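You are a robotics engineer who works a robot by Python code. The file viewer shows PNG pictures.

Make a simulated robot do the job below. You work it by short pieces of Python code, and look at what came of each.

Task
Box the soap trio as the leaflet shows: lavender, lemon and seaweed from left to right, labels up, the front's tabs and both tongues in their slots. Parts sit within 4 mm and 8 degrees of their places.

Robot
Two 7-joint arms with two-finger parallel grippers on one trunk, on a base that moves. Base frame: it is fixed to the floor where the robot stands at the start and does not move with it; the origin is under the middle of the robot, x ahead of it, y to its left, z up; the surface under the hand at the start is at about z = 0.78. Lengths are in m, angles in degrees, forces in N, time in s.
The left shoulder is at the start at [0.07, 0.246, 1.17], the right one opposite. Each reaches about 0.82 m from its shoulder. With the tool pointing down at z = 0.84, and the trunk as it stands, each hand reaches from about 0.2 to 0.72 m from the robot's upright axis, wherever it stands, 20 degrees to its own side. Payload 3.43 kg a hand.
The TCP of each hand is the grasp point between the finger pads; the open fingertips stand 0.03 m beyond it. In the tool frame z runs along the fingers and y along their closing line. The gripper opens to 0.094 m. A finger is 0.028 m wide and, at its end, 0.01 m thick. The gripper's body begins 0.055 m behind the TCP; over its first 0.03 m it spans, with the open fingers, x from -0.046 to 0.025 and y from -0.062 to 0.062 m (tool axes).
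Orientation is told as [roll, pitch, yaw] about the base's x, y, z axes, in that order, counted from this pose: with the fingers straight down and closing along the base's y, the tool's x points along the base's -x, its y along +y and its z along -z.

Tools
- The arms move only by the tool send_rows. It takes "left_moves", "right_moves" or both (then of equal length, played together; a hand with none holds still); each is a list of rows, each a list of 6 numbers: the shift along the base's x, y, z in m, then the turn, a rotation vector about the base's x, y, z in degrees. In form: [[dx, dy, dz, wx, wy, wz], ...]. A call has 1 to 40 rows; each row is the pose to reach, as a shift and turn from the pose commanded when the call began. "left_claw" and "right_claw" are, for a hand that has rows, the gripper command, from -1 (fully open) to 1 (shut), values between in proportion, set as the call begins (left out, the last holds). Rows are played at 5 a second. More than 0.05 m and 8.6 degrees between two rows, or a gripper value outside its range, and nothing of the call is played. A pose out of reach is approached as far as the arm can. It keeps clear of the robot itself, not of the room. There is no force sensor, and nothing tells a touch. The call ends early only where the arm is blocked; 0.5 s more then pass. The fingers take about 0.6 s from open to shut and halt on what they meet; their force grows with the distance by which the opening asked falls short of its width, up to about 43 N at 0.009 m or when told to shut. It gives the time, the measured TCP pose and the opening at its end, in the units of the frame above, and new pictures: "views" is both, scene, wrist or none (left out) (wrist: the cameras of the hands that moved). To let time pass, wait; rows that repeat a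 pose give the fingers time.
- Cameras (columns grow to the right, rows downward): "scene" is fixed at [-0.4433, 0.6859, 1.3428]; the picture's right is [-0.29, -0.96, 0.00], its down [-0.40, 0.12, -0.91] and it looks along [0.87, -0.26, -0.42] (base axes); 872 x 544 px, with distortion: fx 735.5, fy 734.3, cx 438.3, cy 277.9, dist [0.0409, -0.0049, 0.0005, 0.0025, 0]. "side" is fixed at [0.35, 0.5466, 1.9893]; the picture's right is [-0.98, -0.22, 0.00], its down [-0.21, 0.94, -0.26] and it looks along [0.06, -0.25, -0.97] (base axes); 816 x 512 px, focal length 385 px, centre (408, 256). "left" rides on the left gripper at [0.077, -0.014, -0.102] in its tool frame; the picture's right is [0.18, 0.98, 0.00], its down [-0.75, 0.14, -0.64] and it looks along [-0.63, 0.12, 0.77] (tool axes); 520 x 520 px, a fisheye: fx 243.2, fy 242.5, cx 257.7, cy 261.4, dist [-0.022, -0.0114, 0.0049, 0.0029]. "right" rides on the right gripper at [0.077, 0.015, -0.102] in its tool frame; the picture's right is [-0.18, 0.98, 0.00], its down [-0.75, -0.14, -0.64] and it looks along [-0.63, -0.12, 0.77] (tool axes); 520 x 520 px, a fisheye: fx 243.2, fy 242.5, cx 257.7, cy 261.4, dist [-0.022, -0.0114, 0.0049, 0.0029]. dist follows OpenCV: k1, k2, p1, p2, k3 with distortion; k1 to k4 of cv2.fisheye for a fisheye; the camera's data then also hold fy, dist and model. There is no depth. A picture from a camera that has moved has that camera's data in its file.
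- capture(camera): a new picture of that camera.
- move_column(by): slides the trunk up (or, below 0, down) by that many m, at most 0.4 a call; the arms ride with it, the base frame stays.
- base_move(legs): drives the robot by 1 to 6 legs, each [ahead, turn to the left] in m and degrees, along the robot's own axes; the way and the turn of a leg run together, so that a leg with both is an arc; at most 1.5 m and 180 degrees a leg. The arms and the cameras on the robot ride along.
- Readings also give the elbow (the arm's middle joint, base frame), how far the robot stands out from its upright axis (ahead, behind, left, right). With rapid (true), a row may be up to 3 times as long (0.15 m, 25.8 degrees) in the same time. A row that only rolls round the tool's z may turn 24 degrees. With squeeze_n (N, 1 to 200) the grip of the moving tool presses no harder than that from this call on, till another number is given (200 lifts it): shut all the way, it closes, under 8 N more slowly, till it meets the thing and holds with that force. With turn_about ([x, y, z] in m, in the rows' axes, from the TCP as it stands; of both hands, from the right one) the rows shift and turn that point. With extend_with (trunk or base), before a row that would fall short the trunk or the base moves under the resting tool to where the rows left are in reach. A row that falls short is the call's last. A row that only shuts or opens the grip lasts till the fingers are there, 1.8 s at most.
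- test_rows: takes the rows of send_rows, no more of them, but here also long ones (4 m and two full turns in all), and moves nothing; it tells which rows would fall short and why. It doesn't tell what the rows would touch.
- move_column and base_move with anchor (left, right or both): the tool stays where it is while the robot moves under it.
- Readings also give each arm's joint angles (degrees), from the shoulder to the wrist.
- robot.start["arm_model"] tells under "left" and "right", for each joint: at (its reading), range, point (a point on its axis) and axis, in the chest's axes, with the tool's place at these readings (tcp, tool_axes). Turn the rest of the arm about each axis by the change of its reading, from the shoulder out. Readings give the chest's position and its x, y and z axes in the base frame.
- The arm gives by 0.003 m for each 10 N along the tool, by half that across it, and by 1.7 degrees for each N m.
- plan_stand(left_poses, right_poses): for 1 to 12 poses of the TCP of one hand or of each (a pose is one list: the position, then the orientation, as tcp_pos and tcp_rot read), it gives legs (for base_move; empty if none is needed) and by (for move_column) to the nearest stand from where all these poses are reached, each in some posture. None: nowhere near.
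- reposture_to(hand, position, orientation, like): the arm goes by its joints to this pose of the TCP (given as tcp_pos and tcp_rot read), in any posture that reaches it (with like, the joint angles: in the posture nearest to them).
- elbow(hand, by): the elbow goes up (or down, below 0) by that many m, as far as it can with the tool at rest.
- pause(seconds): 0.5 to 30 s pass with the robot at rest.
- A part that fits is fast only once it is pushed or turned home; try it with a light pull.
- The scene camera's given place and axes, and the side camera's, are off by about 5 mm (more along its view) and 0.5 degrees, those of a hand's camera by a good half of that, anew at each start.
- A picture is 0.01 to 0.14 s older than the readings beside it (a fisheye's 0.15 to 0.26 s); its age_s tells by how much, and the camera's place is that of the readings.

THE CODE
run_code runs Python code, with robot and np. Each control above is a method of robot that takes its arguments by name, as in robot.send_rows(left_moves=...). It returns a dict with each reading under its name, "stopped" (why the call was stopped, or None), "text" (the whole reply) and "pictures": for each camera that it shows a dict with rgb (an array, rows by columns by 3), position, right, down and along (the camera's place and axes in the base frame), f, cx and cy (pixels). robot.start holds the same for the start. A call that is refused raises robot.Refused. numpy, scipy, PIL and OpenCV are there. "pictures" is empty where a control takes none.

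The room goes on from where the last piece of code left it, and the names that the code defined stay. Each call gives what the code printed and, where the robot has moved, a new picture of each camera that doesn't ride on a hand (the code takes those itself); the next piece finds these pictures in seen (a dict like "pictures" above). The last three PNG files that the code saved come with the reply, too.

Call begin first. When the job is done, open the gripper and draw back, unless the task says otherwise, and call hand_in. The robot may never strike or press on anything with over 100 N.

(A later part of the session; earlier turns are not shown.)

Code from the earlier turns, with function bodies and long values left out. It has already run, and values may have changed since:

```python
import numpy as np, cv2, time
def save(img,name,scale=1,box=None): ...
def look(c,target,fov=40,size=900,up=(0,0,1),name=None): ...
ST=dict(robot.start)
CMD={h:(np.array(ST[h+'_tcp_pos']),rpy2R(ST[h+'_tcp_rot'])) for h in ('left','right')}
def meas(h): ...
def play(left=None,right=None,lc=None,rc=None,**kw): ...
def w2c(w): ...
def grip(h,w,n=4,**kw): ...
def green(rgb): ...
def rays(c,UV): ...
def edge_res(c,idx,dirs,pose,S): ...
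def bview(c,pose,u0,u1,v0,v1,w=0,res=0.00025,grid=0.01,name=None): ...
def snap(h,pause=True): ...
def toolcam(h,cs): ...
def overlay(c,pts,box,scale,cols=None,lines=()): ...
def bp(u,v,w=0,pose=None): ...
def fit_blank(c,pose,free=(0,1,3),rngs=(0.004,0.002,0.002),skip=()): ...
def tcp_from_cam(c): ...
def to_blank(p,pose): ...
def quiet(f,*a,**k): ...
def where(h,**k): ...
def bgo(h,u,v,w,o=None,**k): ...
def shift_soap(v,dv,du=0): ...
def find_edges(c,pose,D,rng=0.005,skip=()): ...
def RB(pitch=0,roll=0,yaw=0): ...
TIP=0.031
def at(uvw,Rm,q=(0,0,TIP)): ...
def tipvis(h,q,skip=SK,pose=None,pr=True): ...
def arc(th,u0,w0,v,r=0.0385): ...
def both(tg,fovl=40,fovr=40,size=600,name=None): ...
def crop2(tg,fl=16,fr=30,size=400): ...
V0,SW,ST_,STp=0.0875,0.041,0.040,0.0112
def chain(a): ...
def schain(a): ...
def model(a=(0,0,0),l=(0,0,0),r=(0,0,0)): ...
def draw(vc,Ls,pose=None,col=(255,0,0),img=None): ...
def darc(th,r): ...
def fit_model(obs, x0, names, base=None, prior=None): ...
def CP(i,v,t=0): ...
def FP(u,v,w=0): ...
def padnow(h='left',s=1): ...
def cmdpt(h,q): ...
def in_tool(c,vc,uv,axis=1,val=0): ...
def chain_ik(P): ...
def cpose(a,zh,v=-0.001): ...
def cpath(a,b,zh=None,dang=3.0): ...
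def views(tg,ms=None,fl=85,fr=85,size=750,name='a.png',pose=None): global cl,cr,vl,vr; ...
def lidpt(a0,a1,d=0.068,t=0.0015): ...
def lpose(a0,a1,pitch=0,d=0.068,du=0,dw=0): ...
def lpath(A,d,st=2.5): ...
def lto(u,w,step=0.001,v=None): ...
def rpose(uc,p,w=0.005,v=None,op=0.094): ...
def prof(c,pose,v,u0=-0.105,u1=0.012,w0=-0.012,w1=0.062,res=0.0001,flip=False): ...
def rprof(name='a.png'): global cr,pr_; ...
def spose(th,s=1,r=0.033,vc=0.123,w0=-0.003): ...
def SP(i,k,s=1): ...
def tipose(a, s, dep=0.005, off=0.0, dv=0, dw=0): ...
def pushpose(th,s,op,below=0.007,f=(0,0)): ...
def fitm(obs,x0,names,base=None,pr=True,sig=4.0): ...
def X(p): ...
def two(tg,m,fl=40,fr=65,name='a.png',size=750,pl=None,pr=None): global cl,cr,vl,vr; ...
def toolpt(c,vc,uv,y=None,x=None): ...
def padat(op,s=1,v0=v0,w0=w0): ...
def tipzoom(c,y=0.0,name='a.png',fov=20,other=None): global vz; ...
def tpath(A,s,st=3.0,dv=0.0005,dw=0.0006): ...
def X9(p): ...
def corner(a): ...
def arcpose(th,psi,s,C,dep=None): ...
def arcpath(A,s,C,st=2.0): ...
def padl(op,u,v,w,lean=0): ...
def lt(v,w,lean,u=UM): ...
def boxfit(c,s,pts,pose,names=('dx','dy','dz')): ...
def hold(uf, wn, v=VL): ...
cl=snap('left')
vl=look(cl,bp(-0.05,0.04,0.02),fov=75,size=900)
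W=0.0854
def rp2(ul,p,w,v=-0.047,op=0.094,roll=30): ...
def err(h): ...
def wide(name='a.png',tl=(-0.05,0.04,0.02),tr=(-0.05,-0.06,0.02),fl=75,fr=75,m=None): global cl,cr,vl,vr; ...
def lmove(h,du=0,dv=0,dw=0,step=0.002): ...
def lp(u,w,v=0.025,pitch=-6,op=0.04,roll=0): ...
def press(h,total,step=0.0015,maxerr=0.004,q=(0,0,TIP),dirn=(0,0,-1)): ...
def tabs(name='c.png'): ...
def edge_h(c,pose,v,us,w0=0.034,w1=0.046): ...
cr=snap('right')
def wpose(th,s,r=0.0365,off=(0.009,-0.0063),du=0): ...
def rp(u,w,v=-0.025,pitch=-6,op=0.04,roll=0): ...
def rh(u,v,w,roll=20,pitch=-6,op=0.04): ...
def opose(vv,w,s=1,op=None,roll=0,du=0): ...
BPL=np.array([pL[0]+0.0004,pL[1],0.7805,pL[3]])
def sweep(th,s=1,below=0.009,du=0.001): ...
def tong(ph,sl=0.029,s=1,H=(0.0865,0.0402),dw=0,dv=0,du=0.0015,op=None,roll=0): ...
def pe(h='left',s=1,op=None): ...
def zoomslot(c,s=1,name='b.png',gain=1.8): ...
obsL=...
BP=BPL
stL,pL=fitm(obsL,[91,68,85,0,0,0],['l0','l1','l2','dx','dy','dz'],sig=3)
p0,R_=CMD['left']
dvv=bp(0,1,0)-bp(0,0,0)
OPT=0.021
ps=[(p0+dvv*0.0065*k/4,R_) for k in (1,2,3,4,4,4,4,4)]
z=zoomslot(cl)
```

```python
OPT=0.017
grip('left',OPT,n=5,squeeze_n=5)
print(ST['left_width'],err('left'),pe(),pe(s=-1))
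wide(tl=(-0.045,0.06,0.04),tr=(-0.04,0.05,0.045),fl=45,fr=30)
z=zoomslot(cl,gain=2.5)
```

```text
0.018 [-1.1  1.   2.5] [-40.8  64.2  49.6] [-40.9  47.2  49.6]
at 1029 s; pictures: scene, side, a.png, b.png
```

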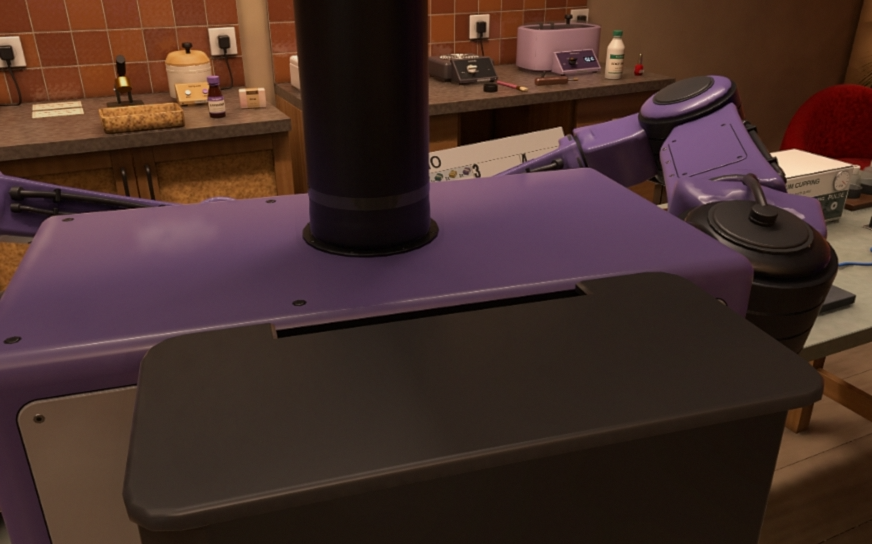

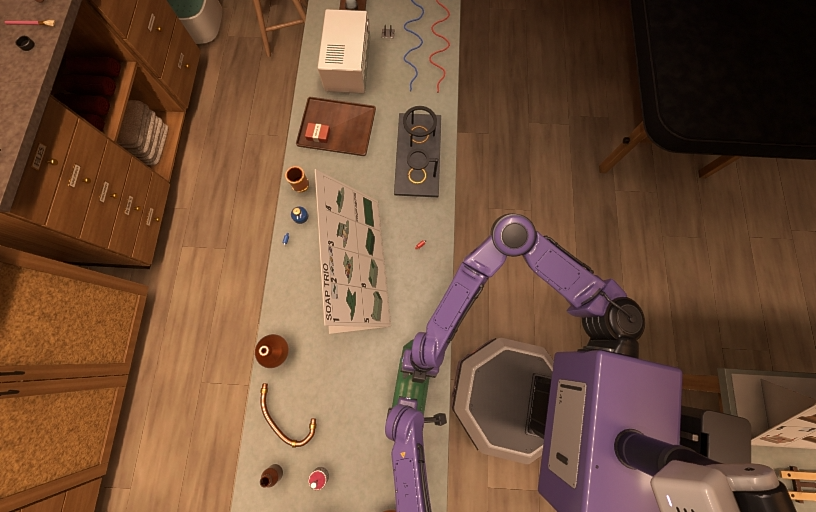

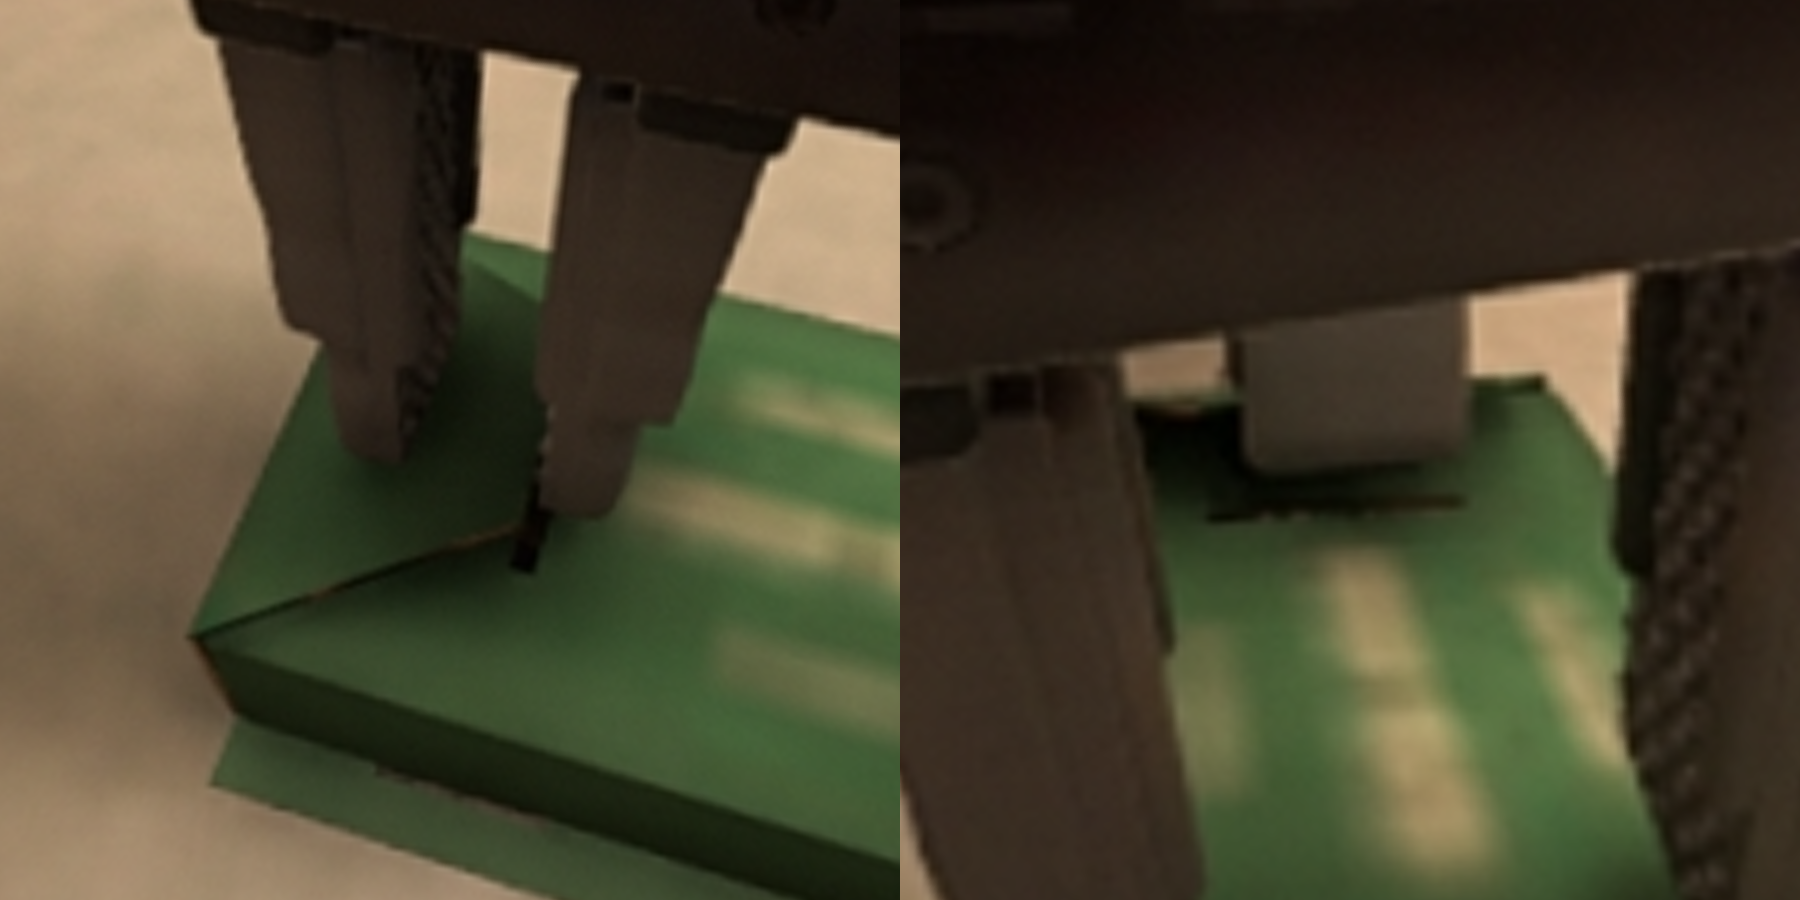

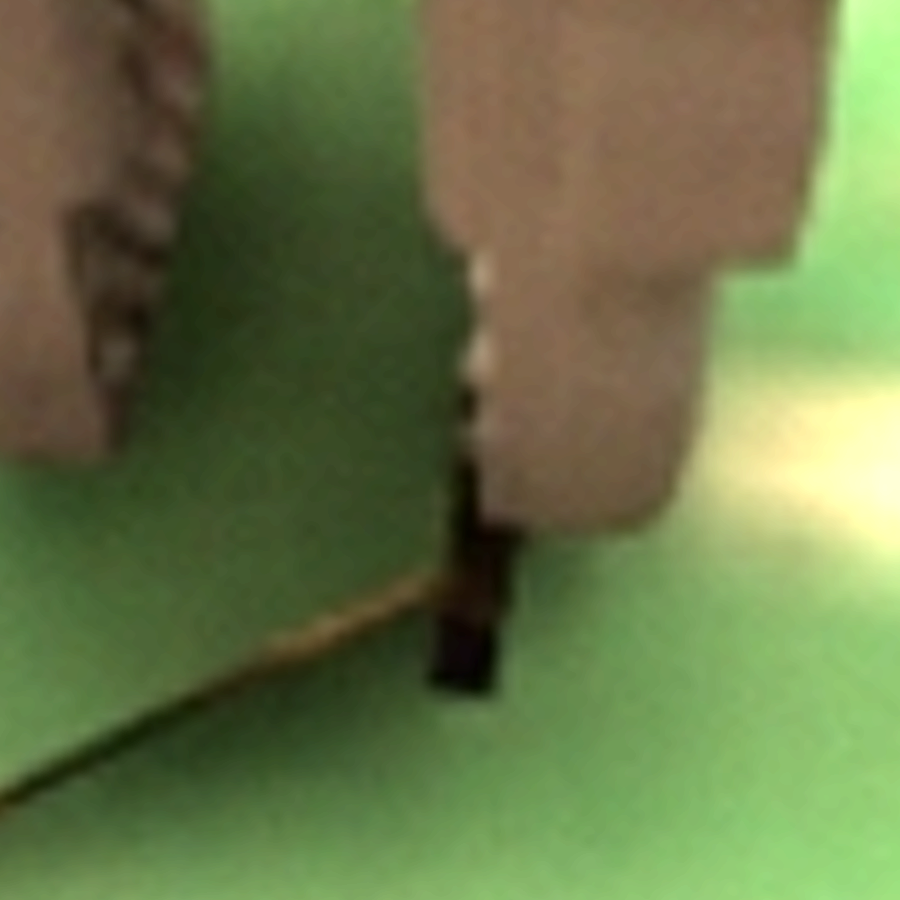

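```python
lmove('left',dw=-0.002,dv=0.0005,step=0.0007); print(err('left'),pe(),pe(s=-1))
lmove('left',dw=-0.002,dv=0.0003,step=0.0007); print(ST['left_width'],err('left'),pe(),pe(s=-1))
wide(tl=(-0.045,0.06,0.04),tr=(-0.04,0.05,0.045),fl=45,fr=30)
z=zoomslot(cl,gain=2.5)
```

```text
[-0.4  0.6  2.7] [-40.1  64.2  47.8] [-40.2  47.2  47.8]
0.0181 [-0.4  1.1  2.6] [-40.   65.   45.7] [-40.1  48.   45.7]
at 1032 s; pictures: scene, side, a.png, b.png
```

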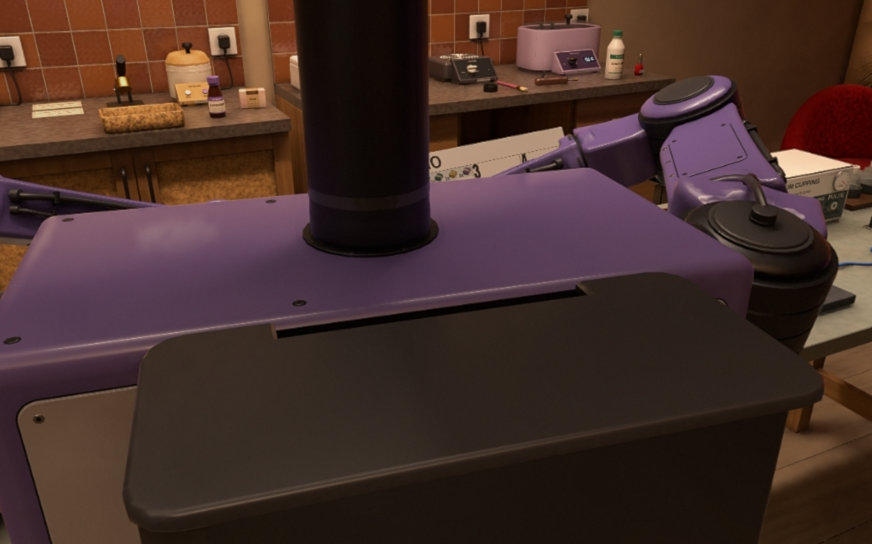

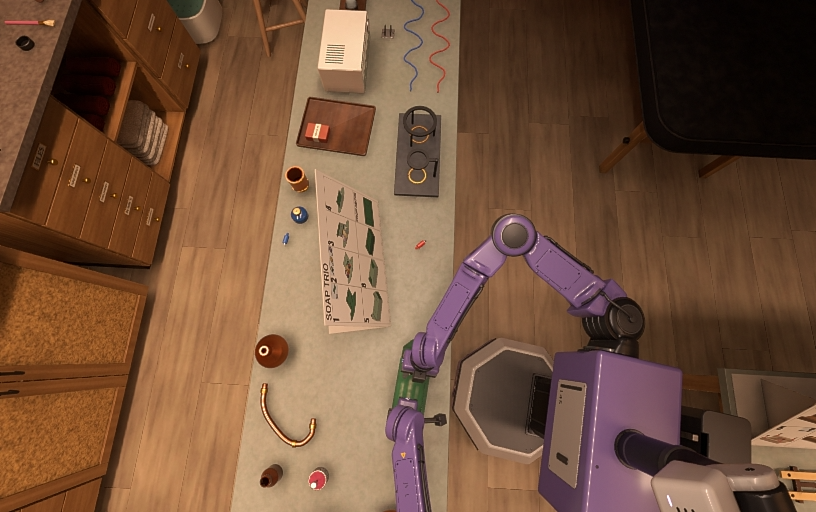

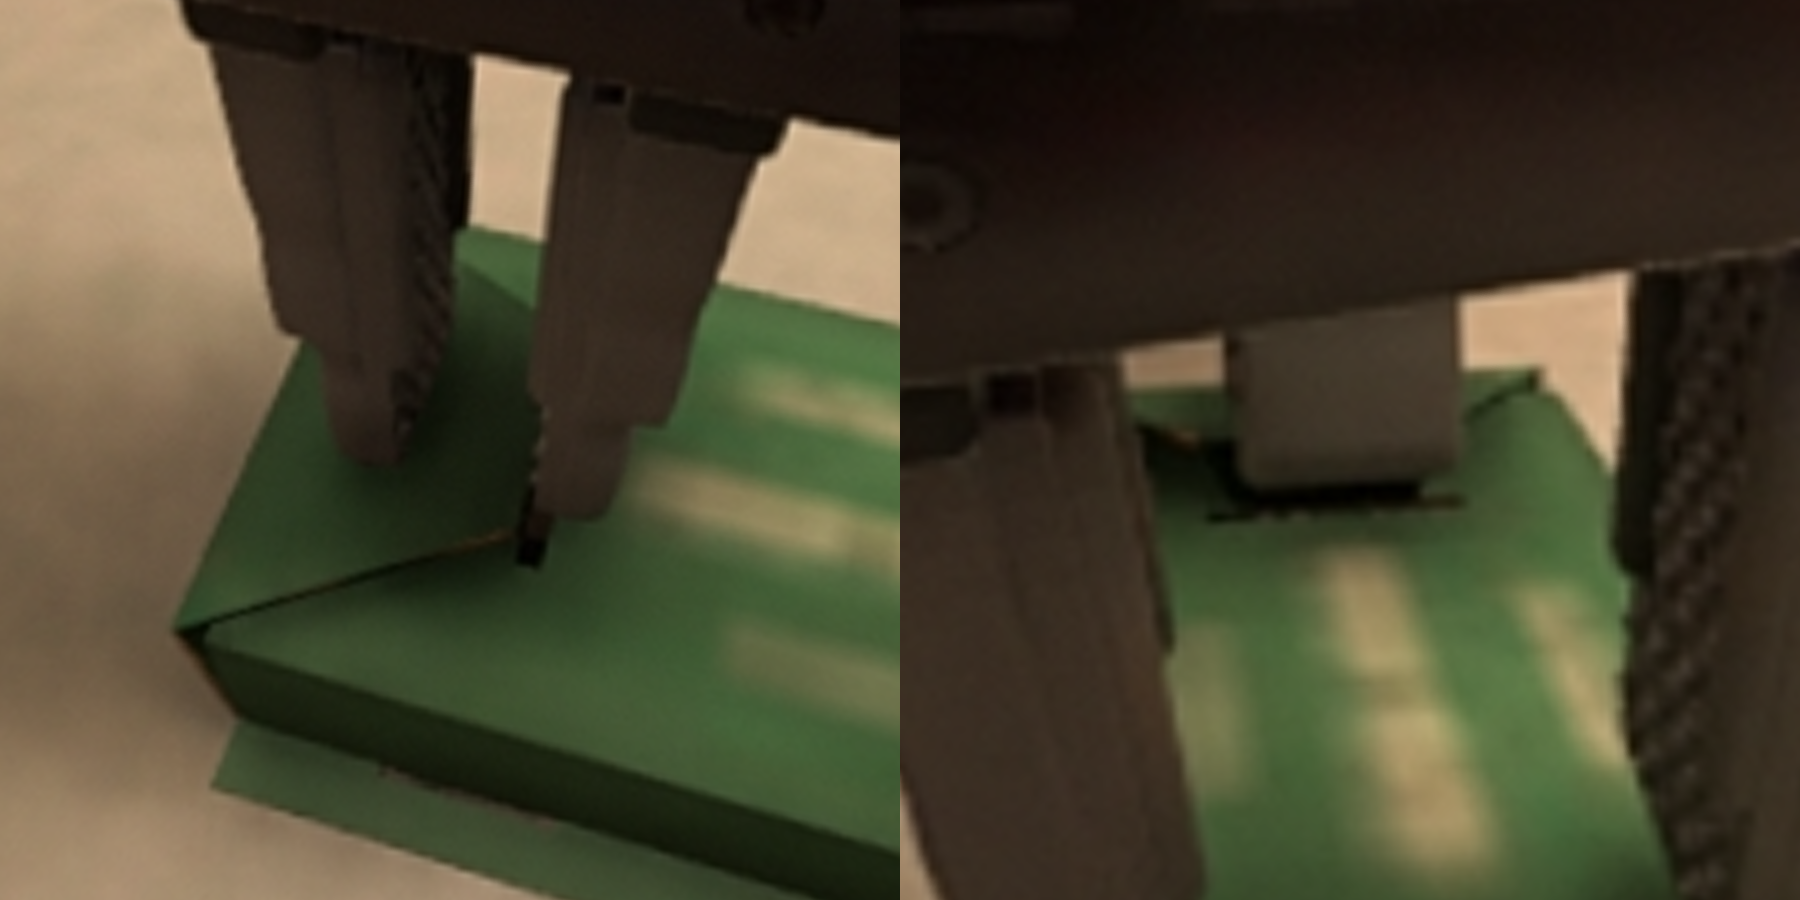

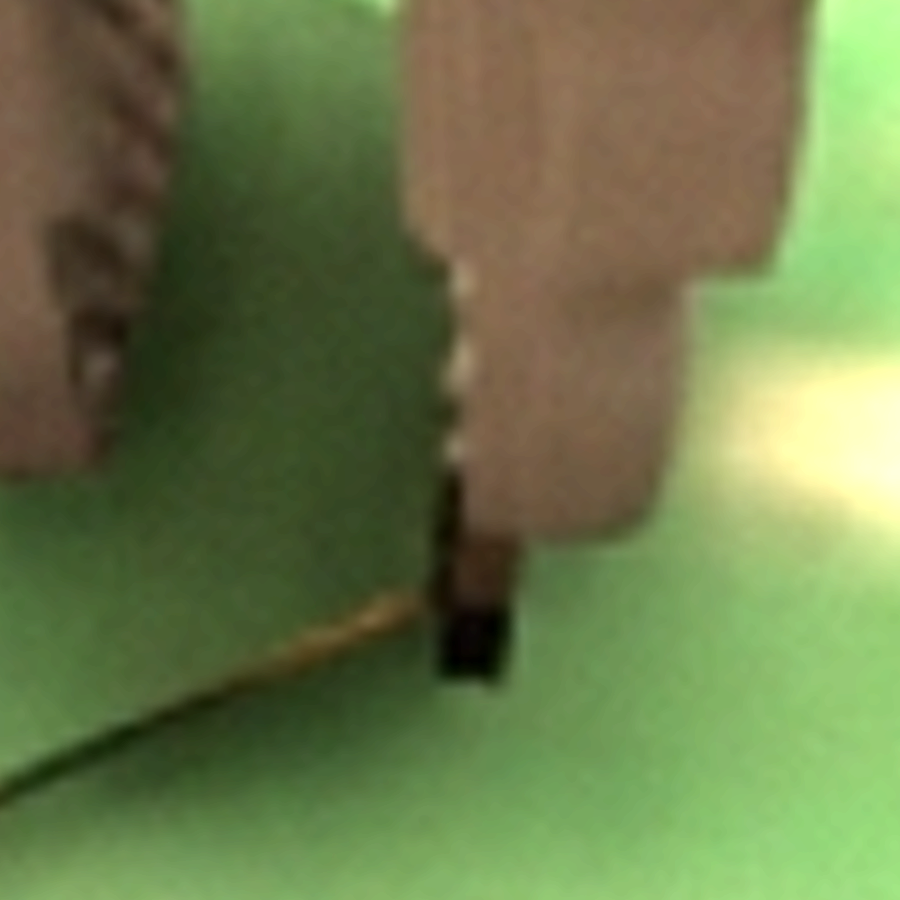

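```python
lmove('left',dv=-0.0017,step=0.0005); print(err('left'),pe(),pe(s=-1))
lmove('left',dw=-0.001,step=0.0005); print(ST['left_width'],err('left'),pe(),pe(s=-1))
wide(tl=(-0.045,0.06,0.04),tr=(-0.04,0.05,0.045),fl=45,fr=30)
z=zoomslot(cl,gain=2.5)
```

```text
[-0.4  1.2  4.1] [-40.   63.4  47.2] [-40.   46.4  47.2]
0.0177 [-0.4  1.1  5. ] [-40.   63.3  47.1] [-40.1  46.3  47.1]
at 1034 s; pictures: scene, side, a.png, b.png
```

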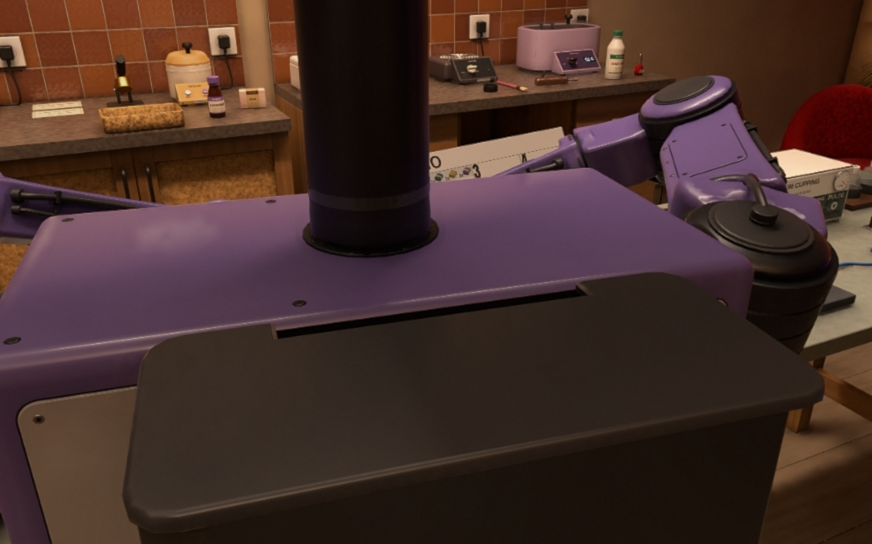

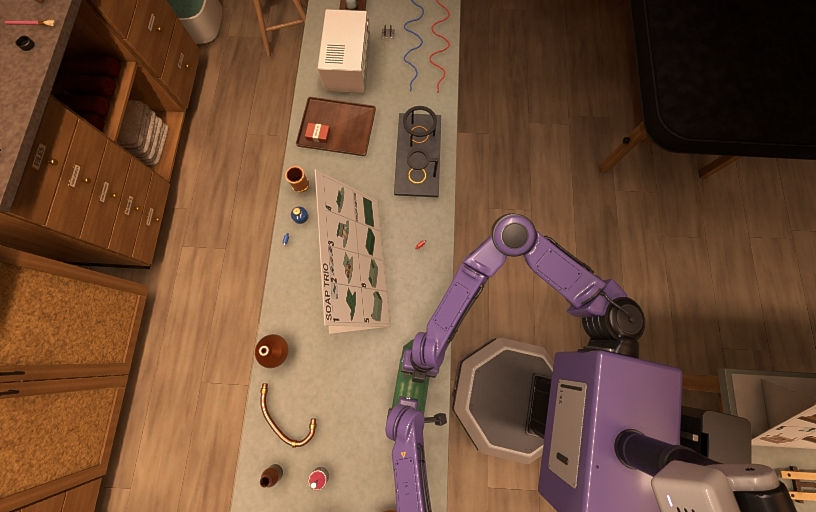

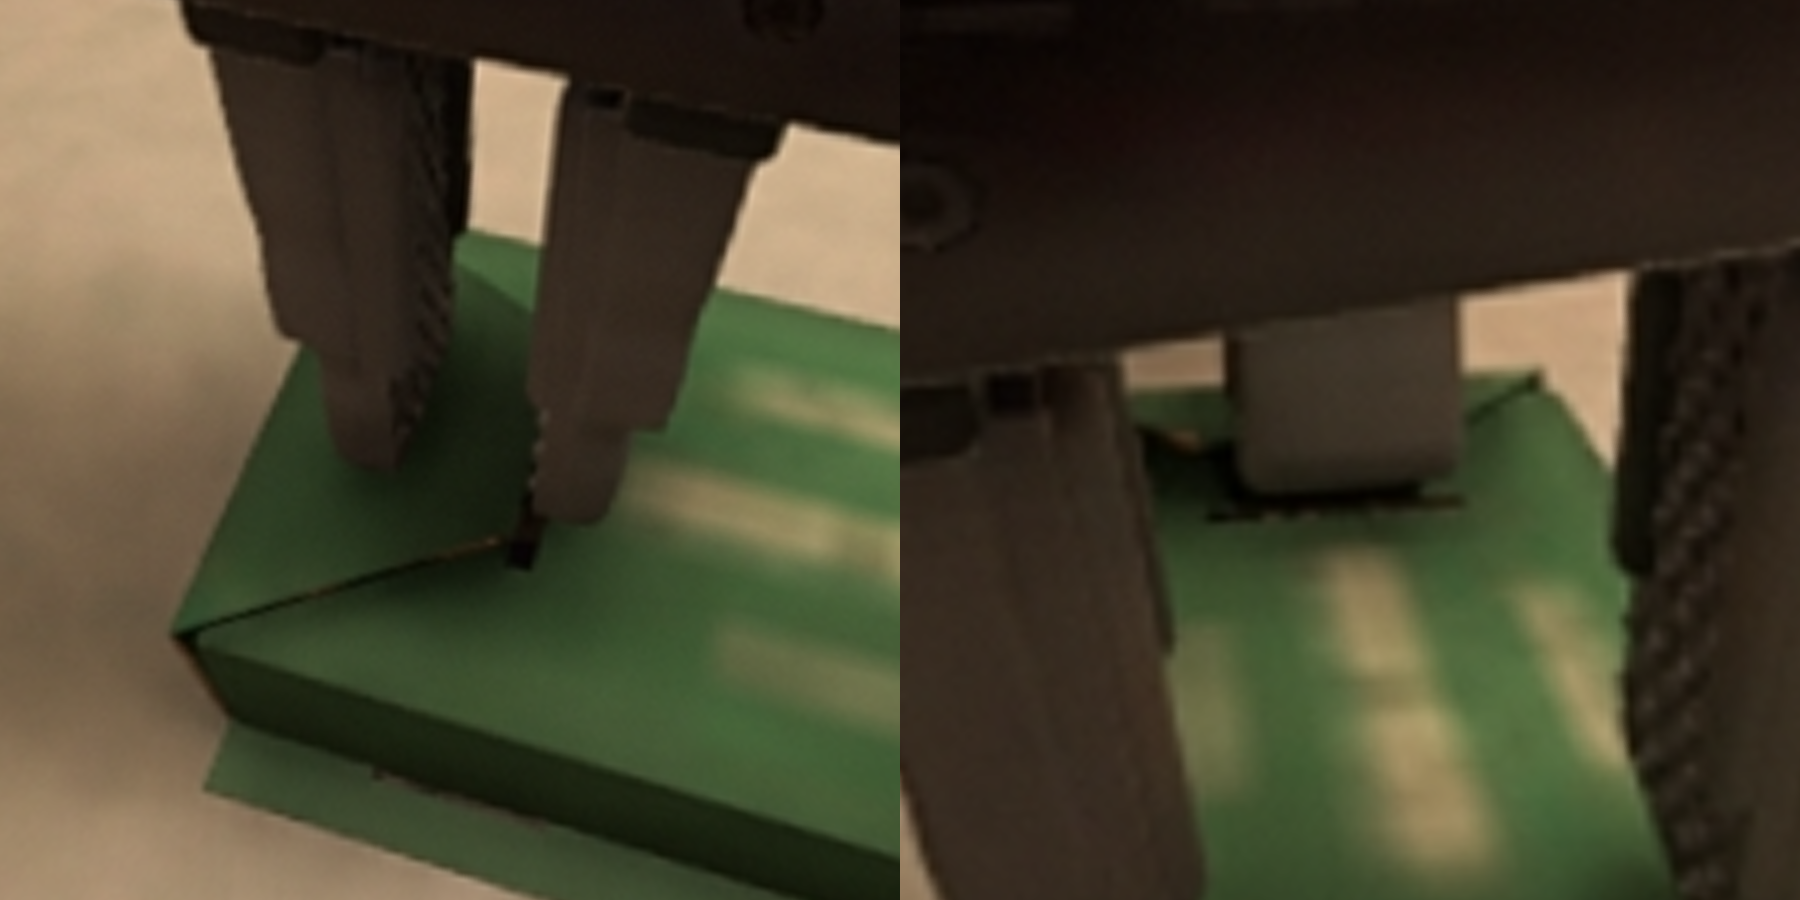

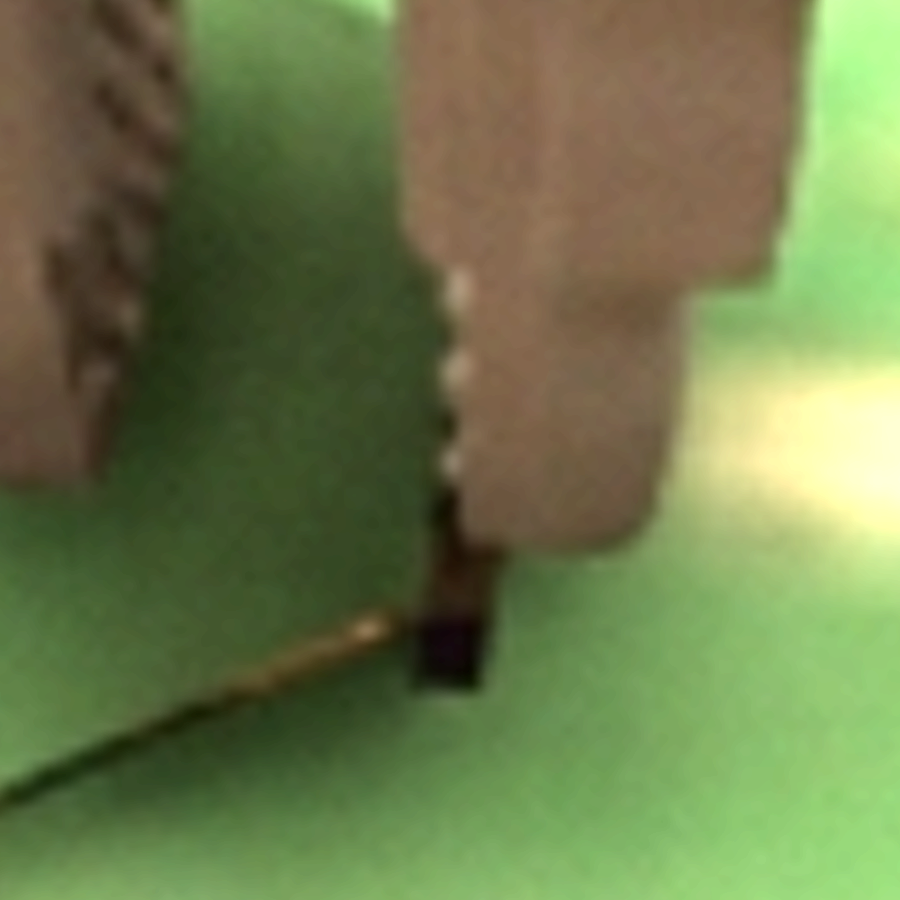

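```python
lmove('left',dw=0.003,step=0.001); print(ST['left_width'],err('left'),pe(),pe(s=-1))
wide(tl=(-0.045,0.06,0.04),tr=(-0.04,0.05,0.045),fl=45,fr=30)
def zoom2(cw,ch,s=1,name='b.png',gain=2.5):
    z=look(cw,bp(-0.047,s*0.047,0.042),fov=18,size=900); z2=look(ch,bp(-0.0414,s*0.047,0.042),fov=12,size=900)
    save(np.clip(np.hstack([z['rgb'],z2['rgb']]).astype(float)*gain,0,255).astype(np.uint8),name); return z,z2
z,z2=zoom2(cl,cr)
```

```text
0.0177 [-0.4  1.   2.2] [-40.1  63.2  47.3] [-40.1  46.2  47.3]
at 1036 s; pictures: scene, side, a.png, b.png
```

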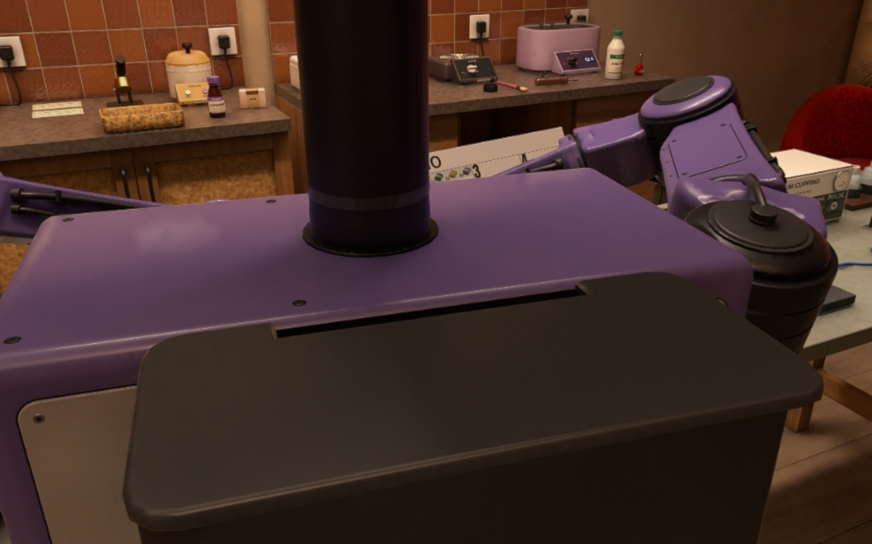

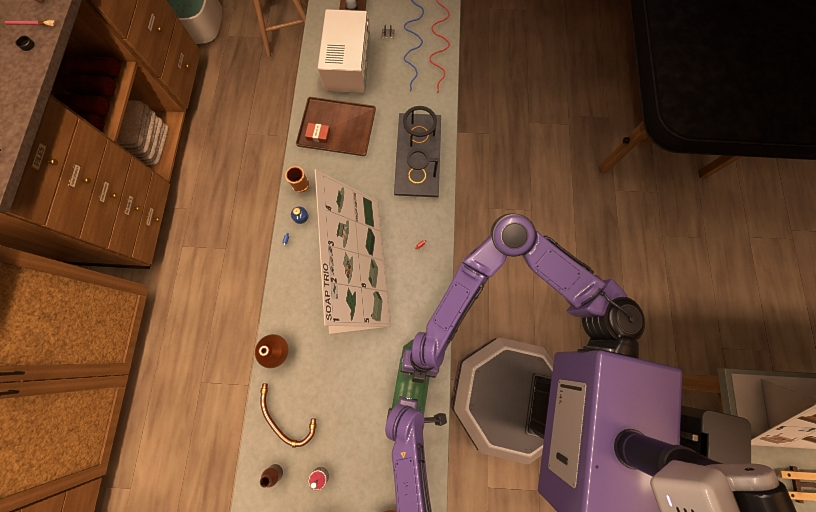

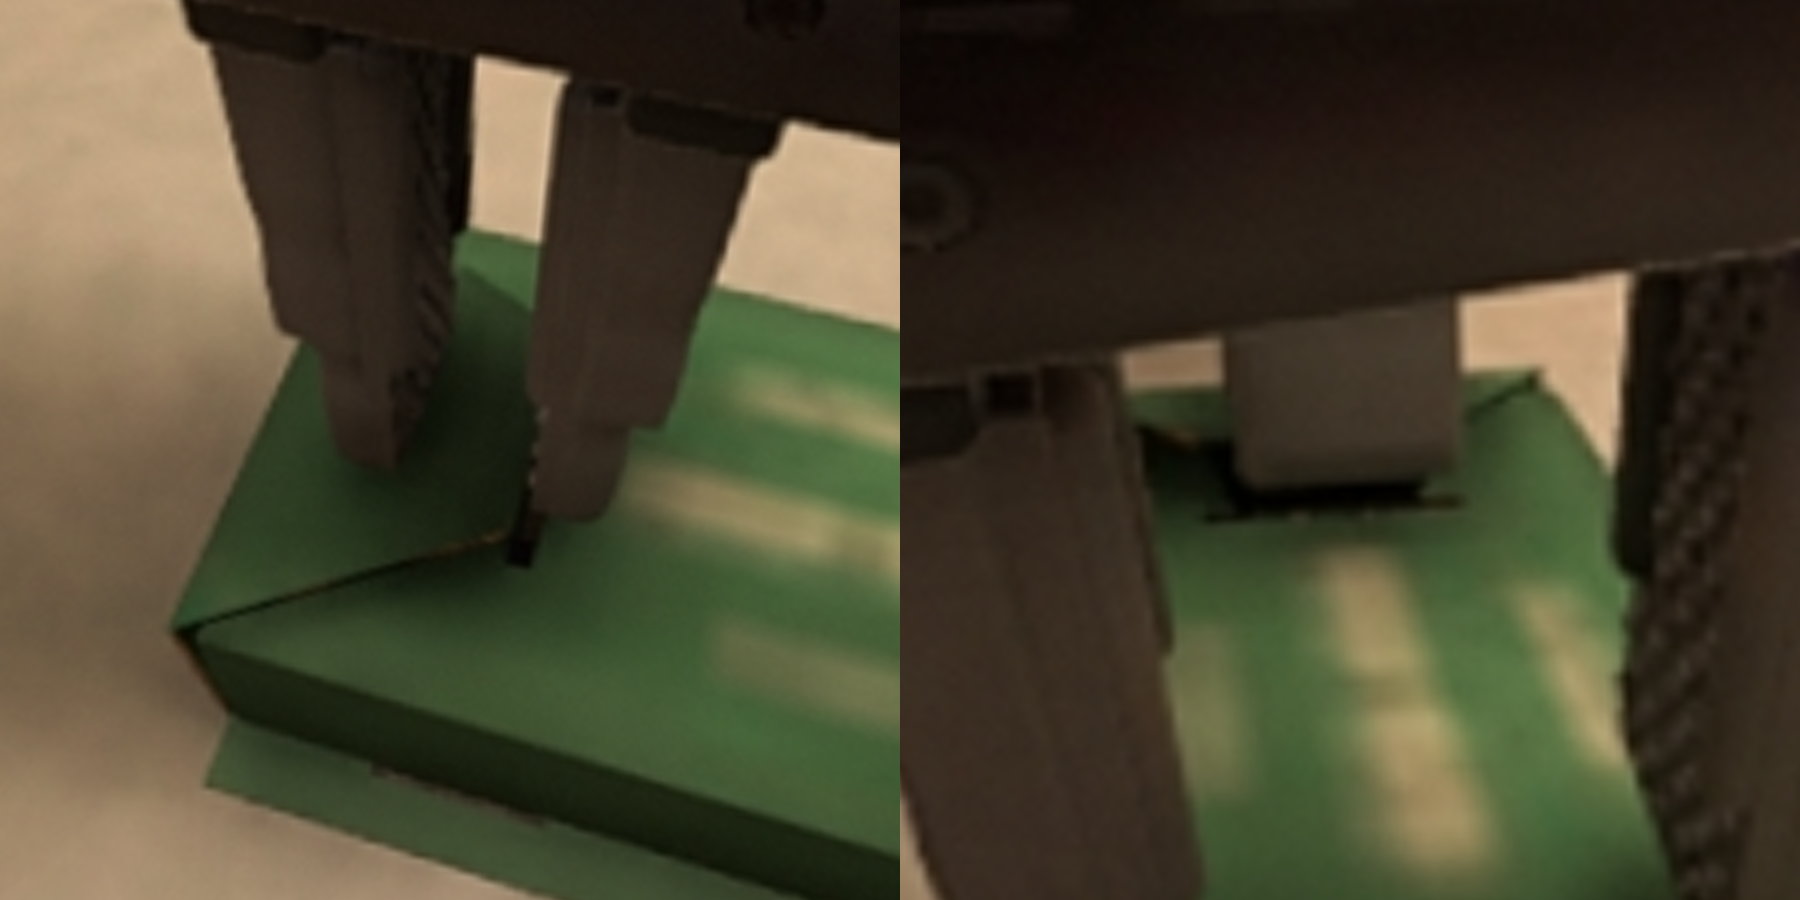

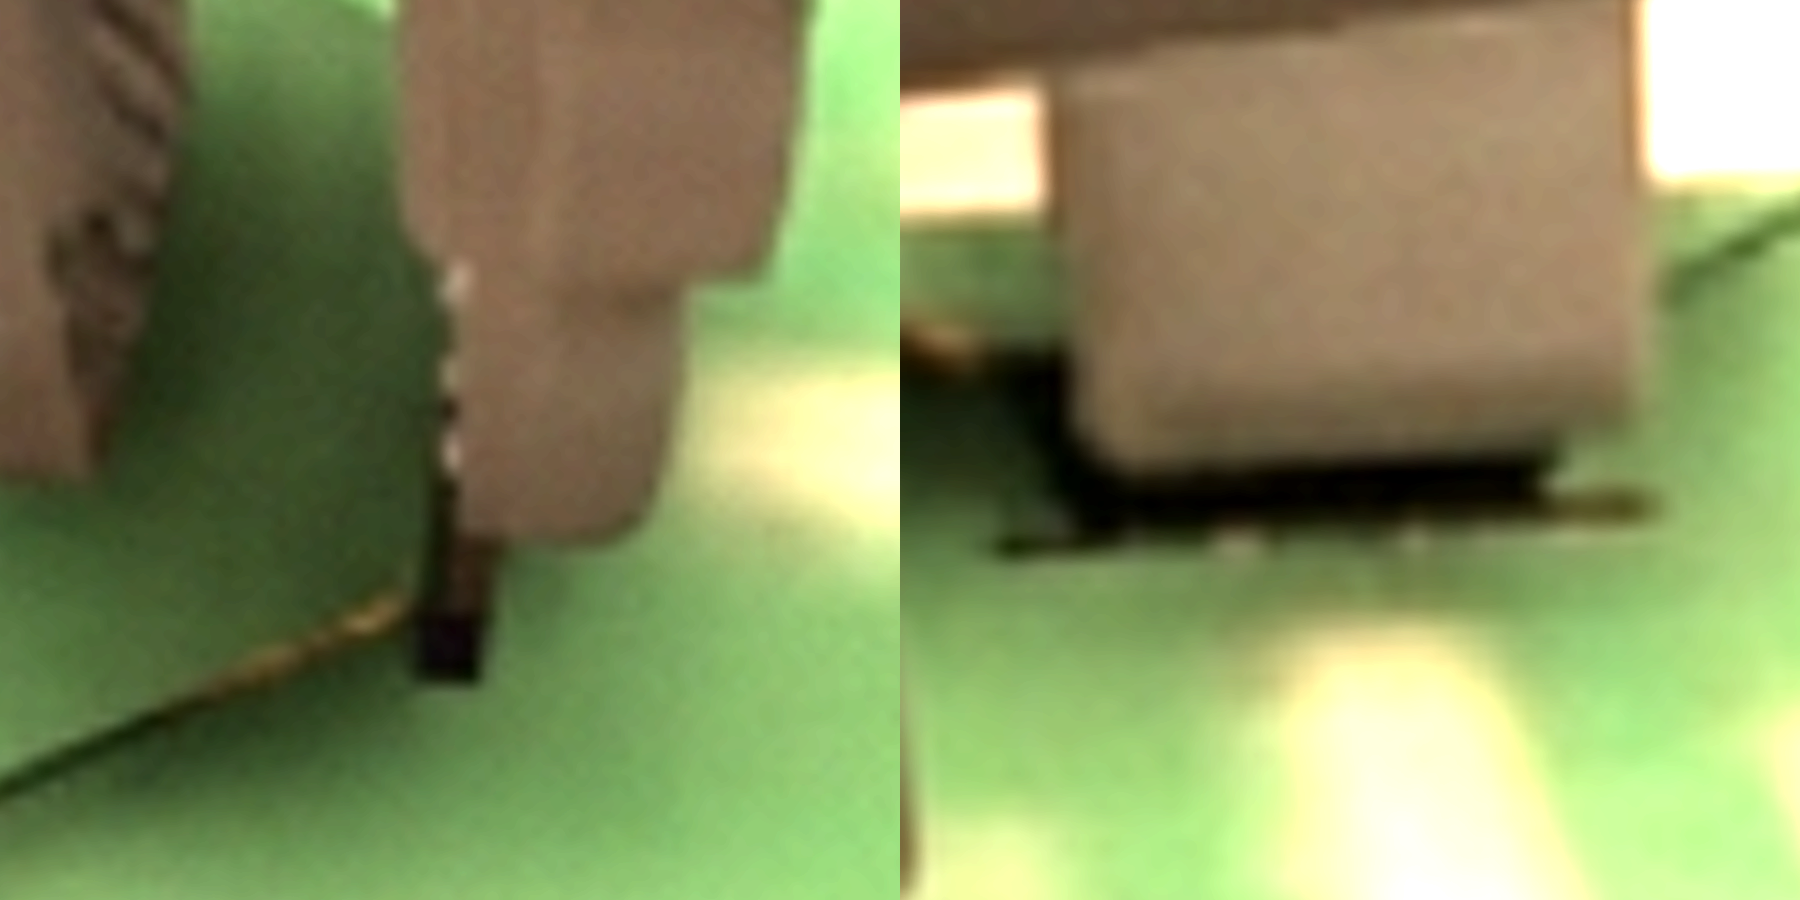

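```python
lmove('left',dw=0.001,step=0.001); lmove('left',dv=-0.0015,step=0.0005); print(ST['left_width'],err('left'),pe(),pe(s=-1))
wide(tl=(-0.045,0.06,0.04),tr=(-0.04,0.05,0.045),fl=45,fr=30)
z,z2=zoom2(cl,cr)
```

```text
0.0178 [-1.   0.4  1.6] [-40.7  61.1  47.7] [-40.7  44.1  47.7]
at 1038 s; pictures: scene, side, a.png, b.png
```

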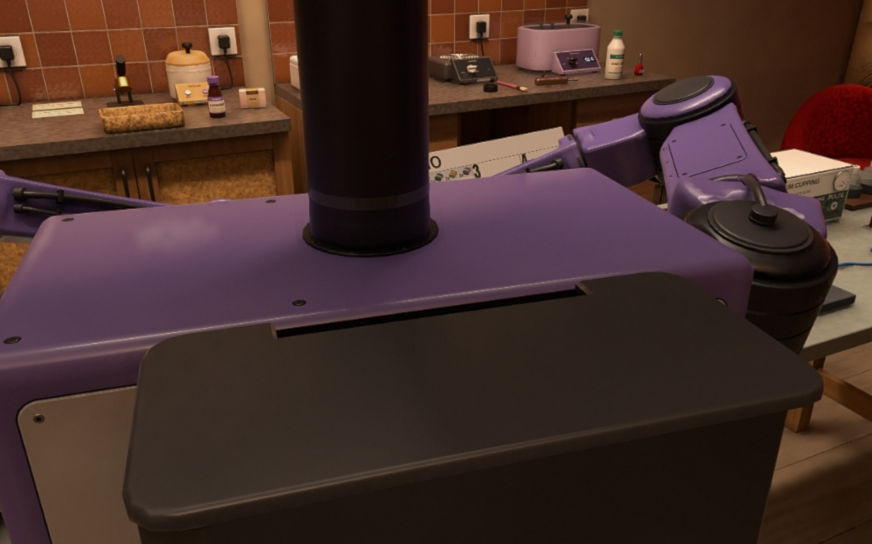

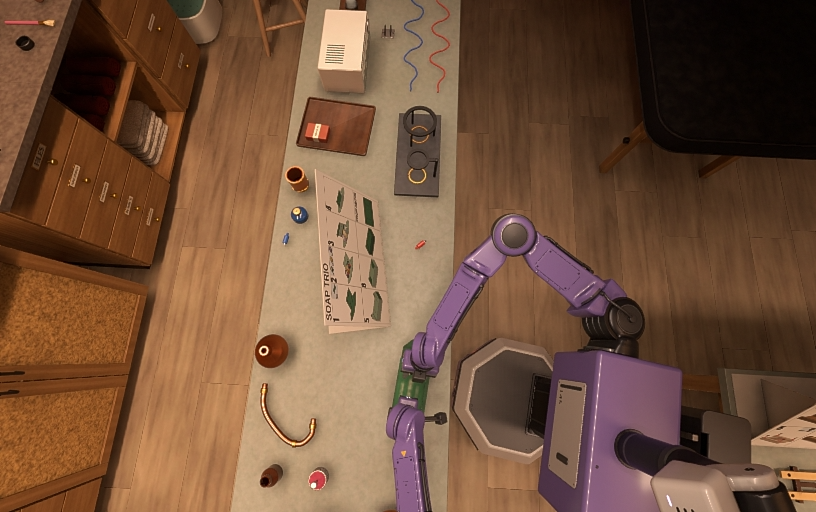

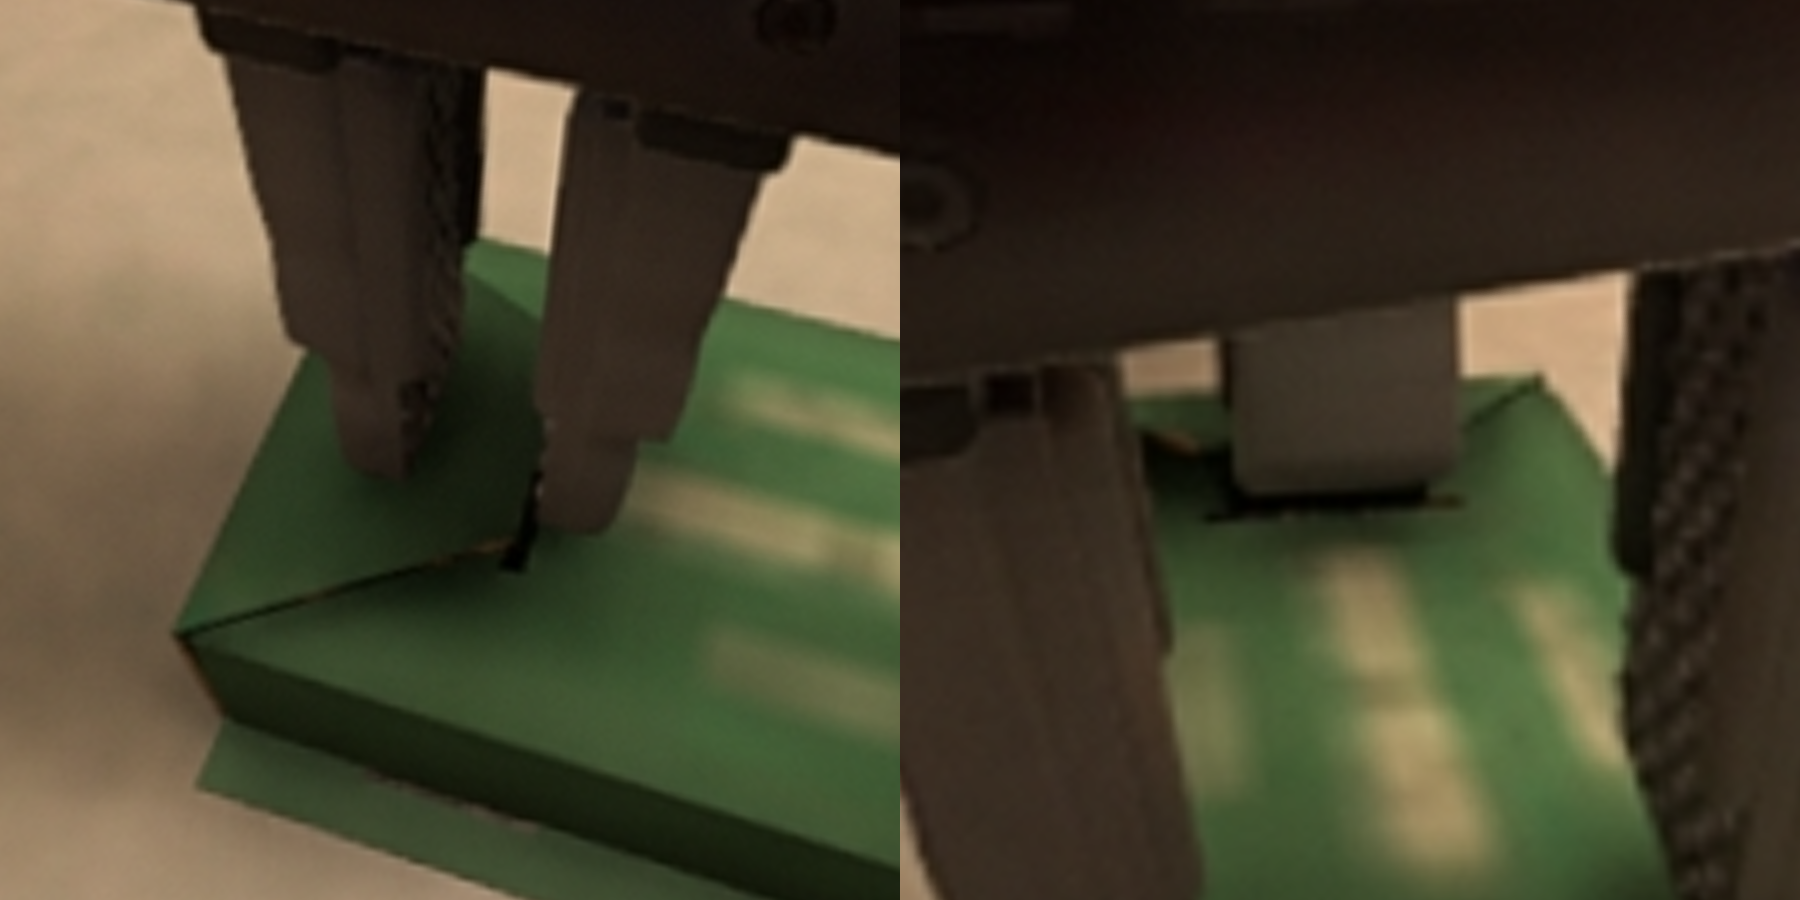

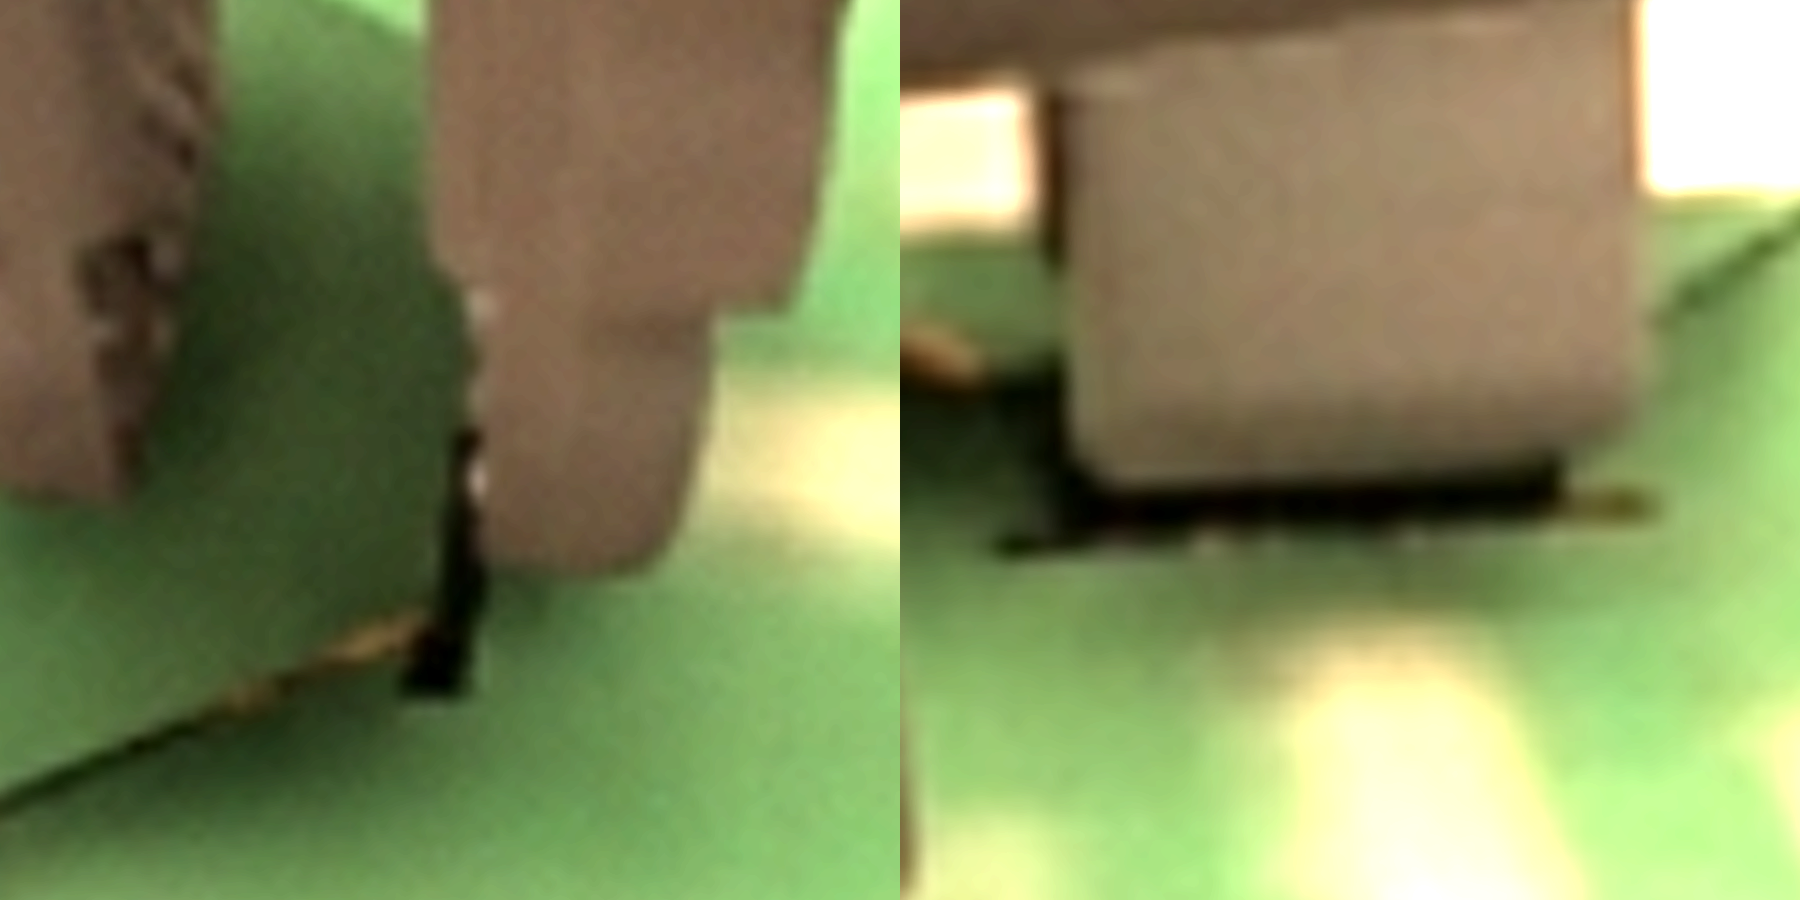

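```python
press('left',0.004,step=0.001,q=(0,OPT/2,TIP),maxerr=0.0045)
wide(tl=(-0.045,0.06,0.04),tr=(-0.04,0.05,0.045),fl=45,fr=30)
z,z2=zoom2(cl,cr)
```

```text
cmd [-39.9  60.7  45.1] meas [-40.9  61.1  47.5]
cmd [-39.9  60.7  44.1] meas [-40.7  61.3  47.1]
cmd [-39.9  60.7  43.1] meas [-40.8  61.3  46.8]
cmd [-39.9  60.7  42.1] meas [-39.   62.1  44.3]
at 1041 s; pictures: scene, side, a.png, b.png
```

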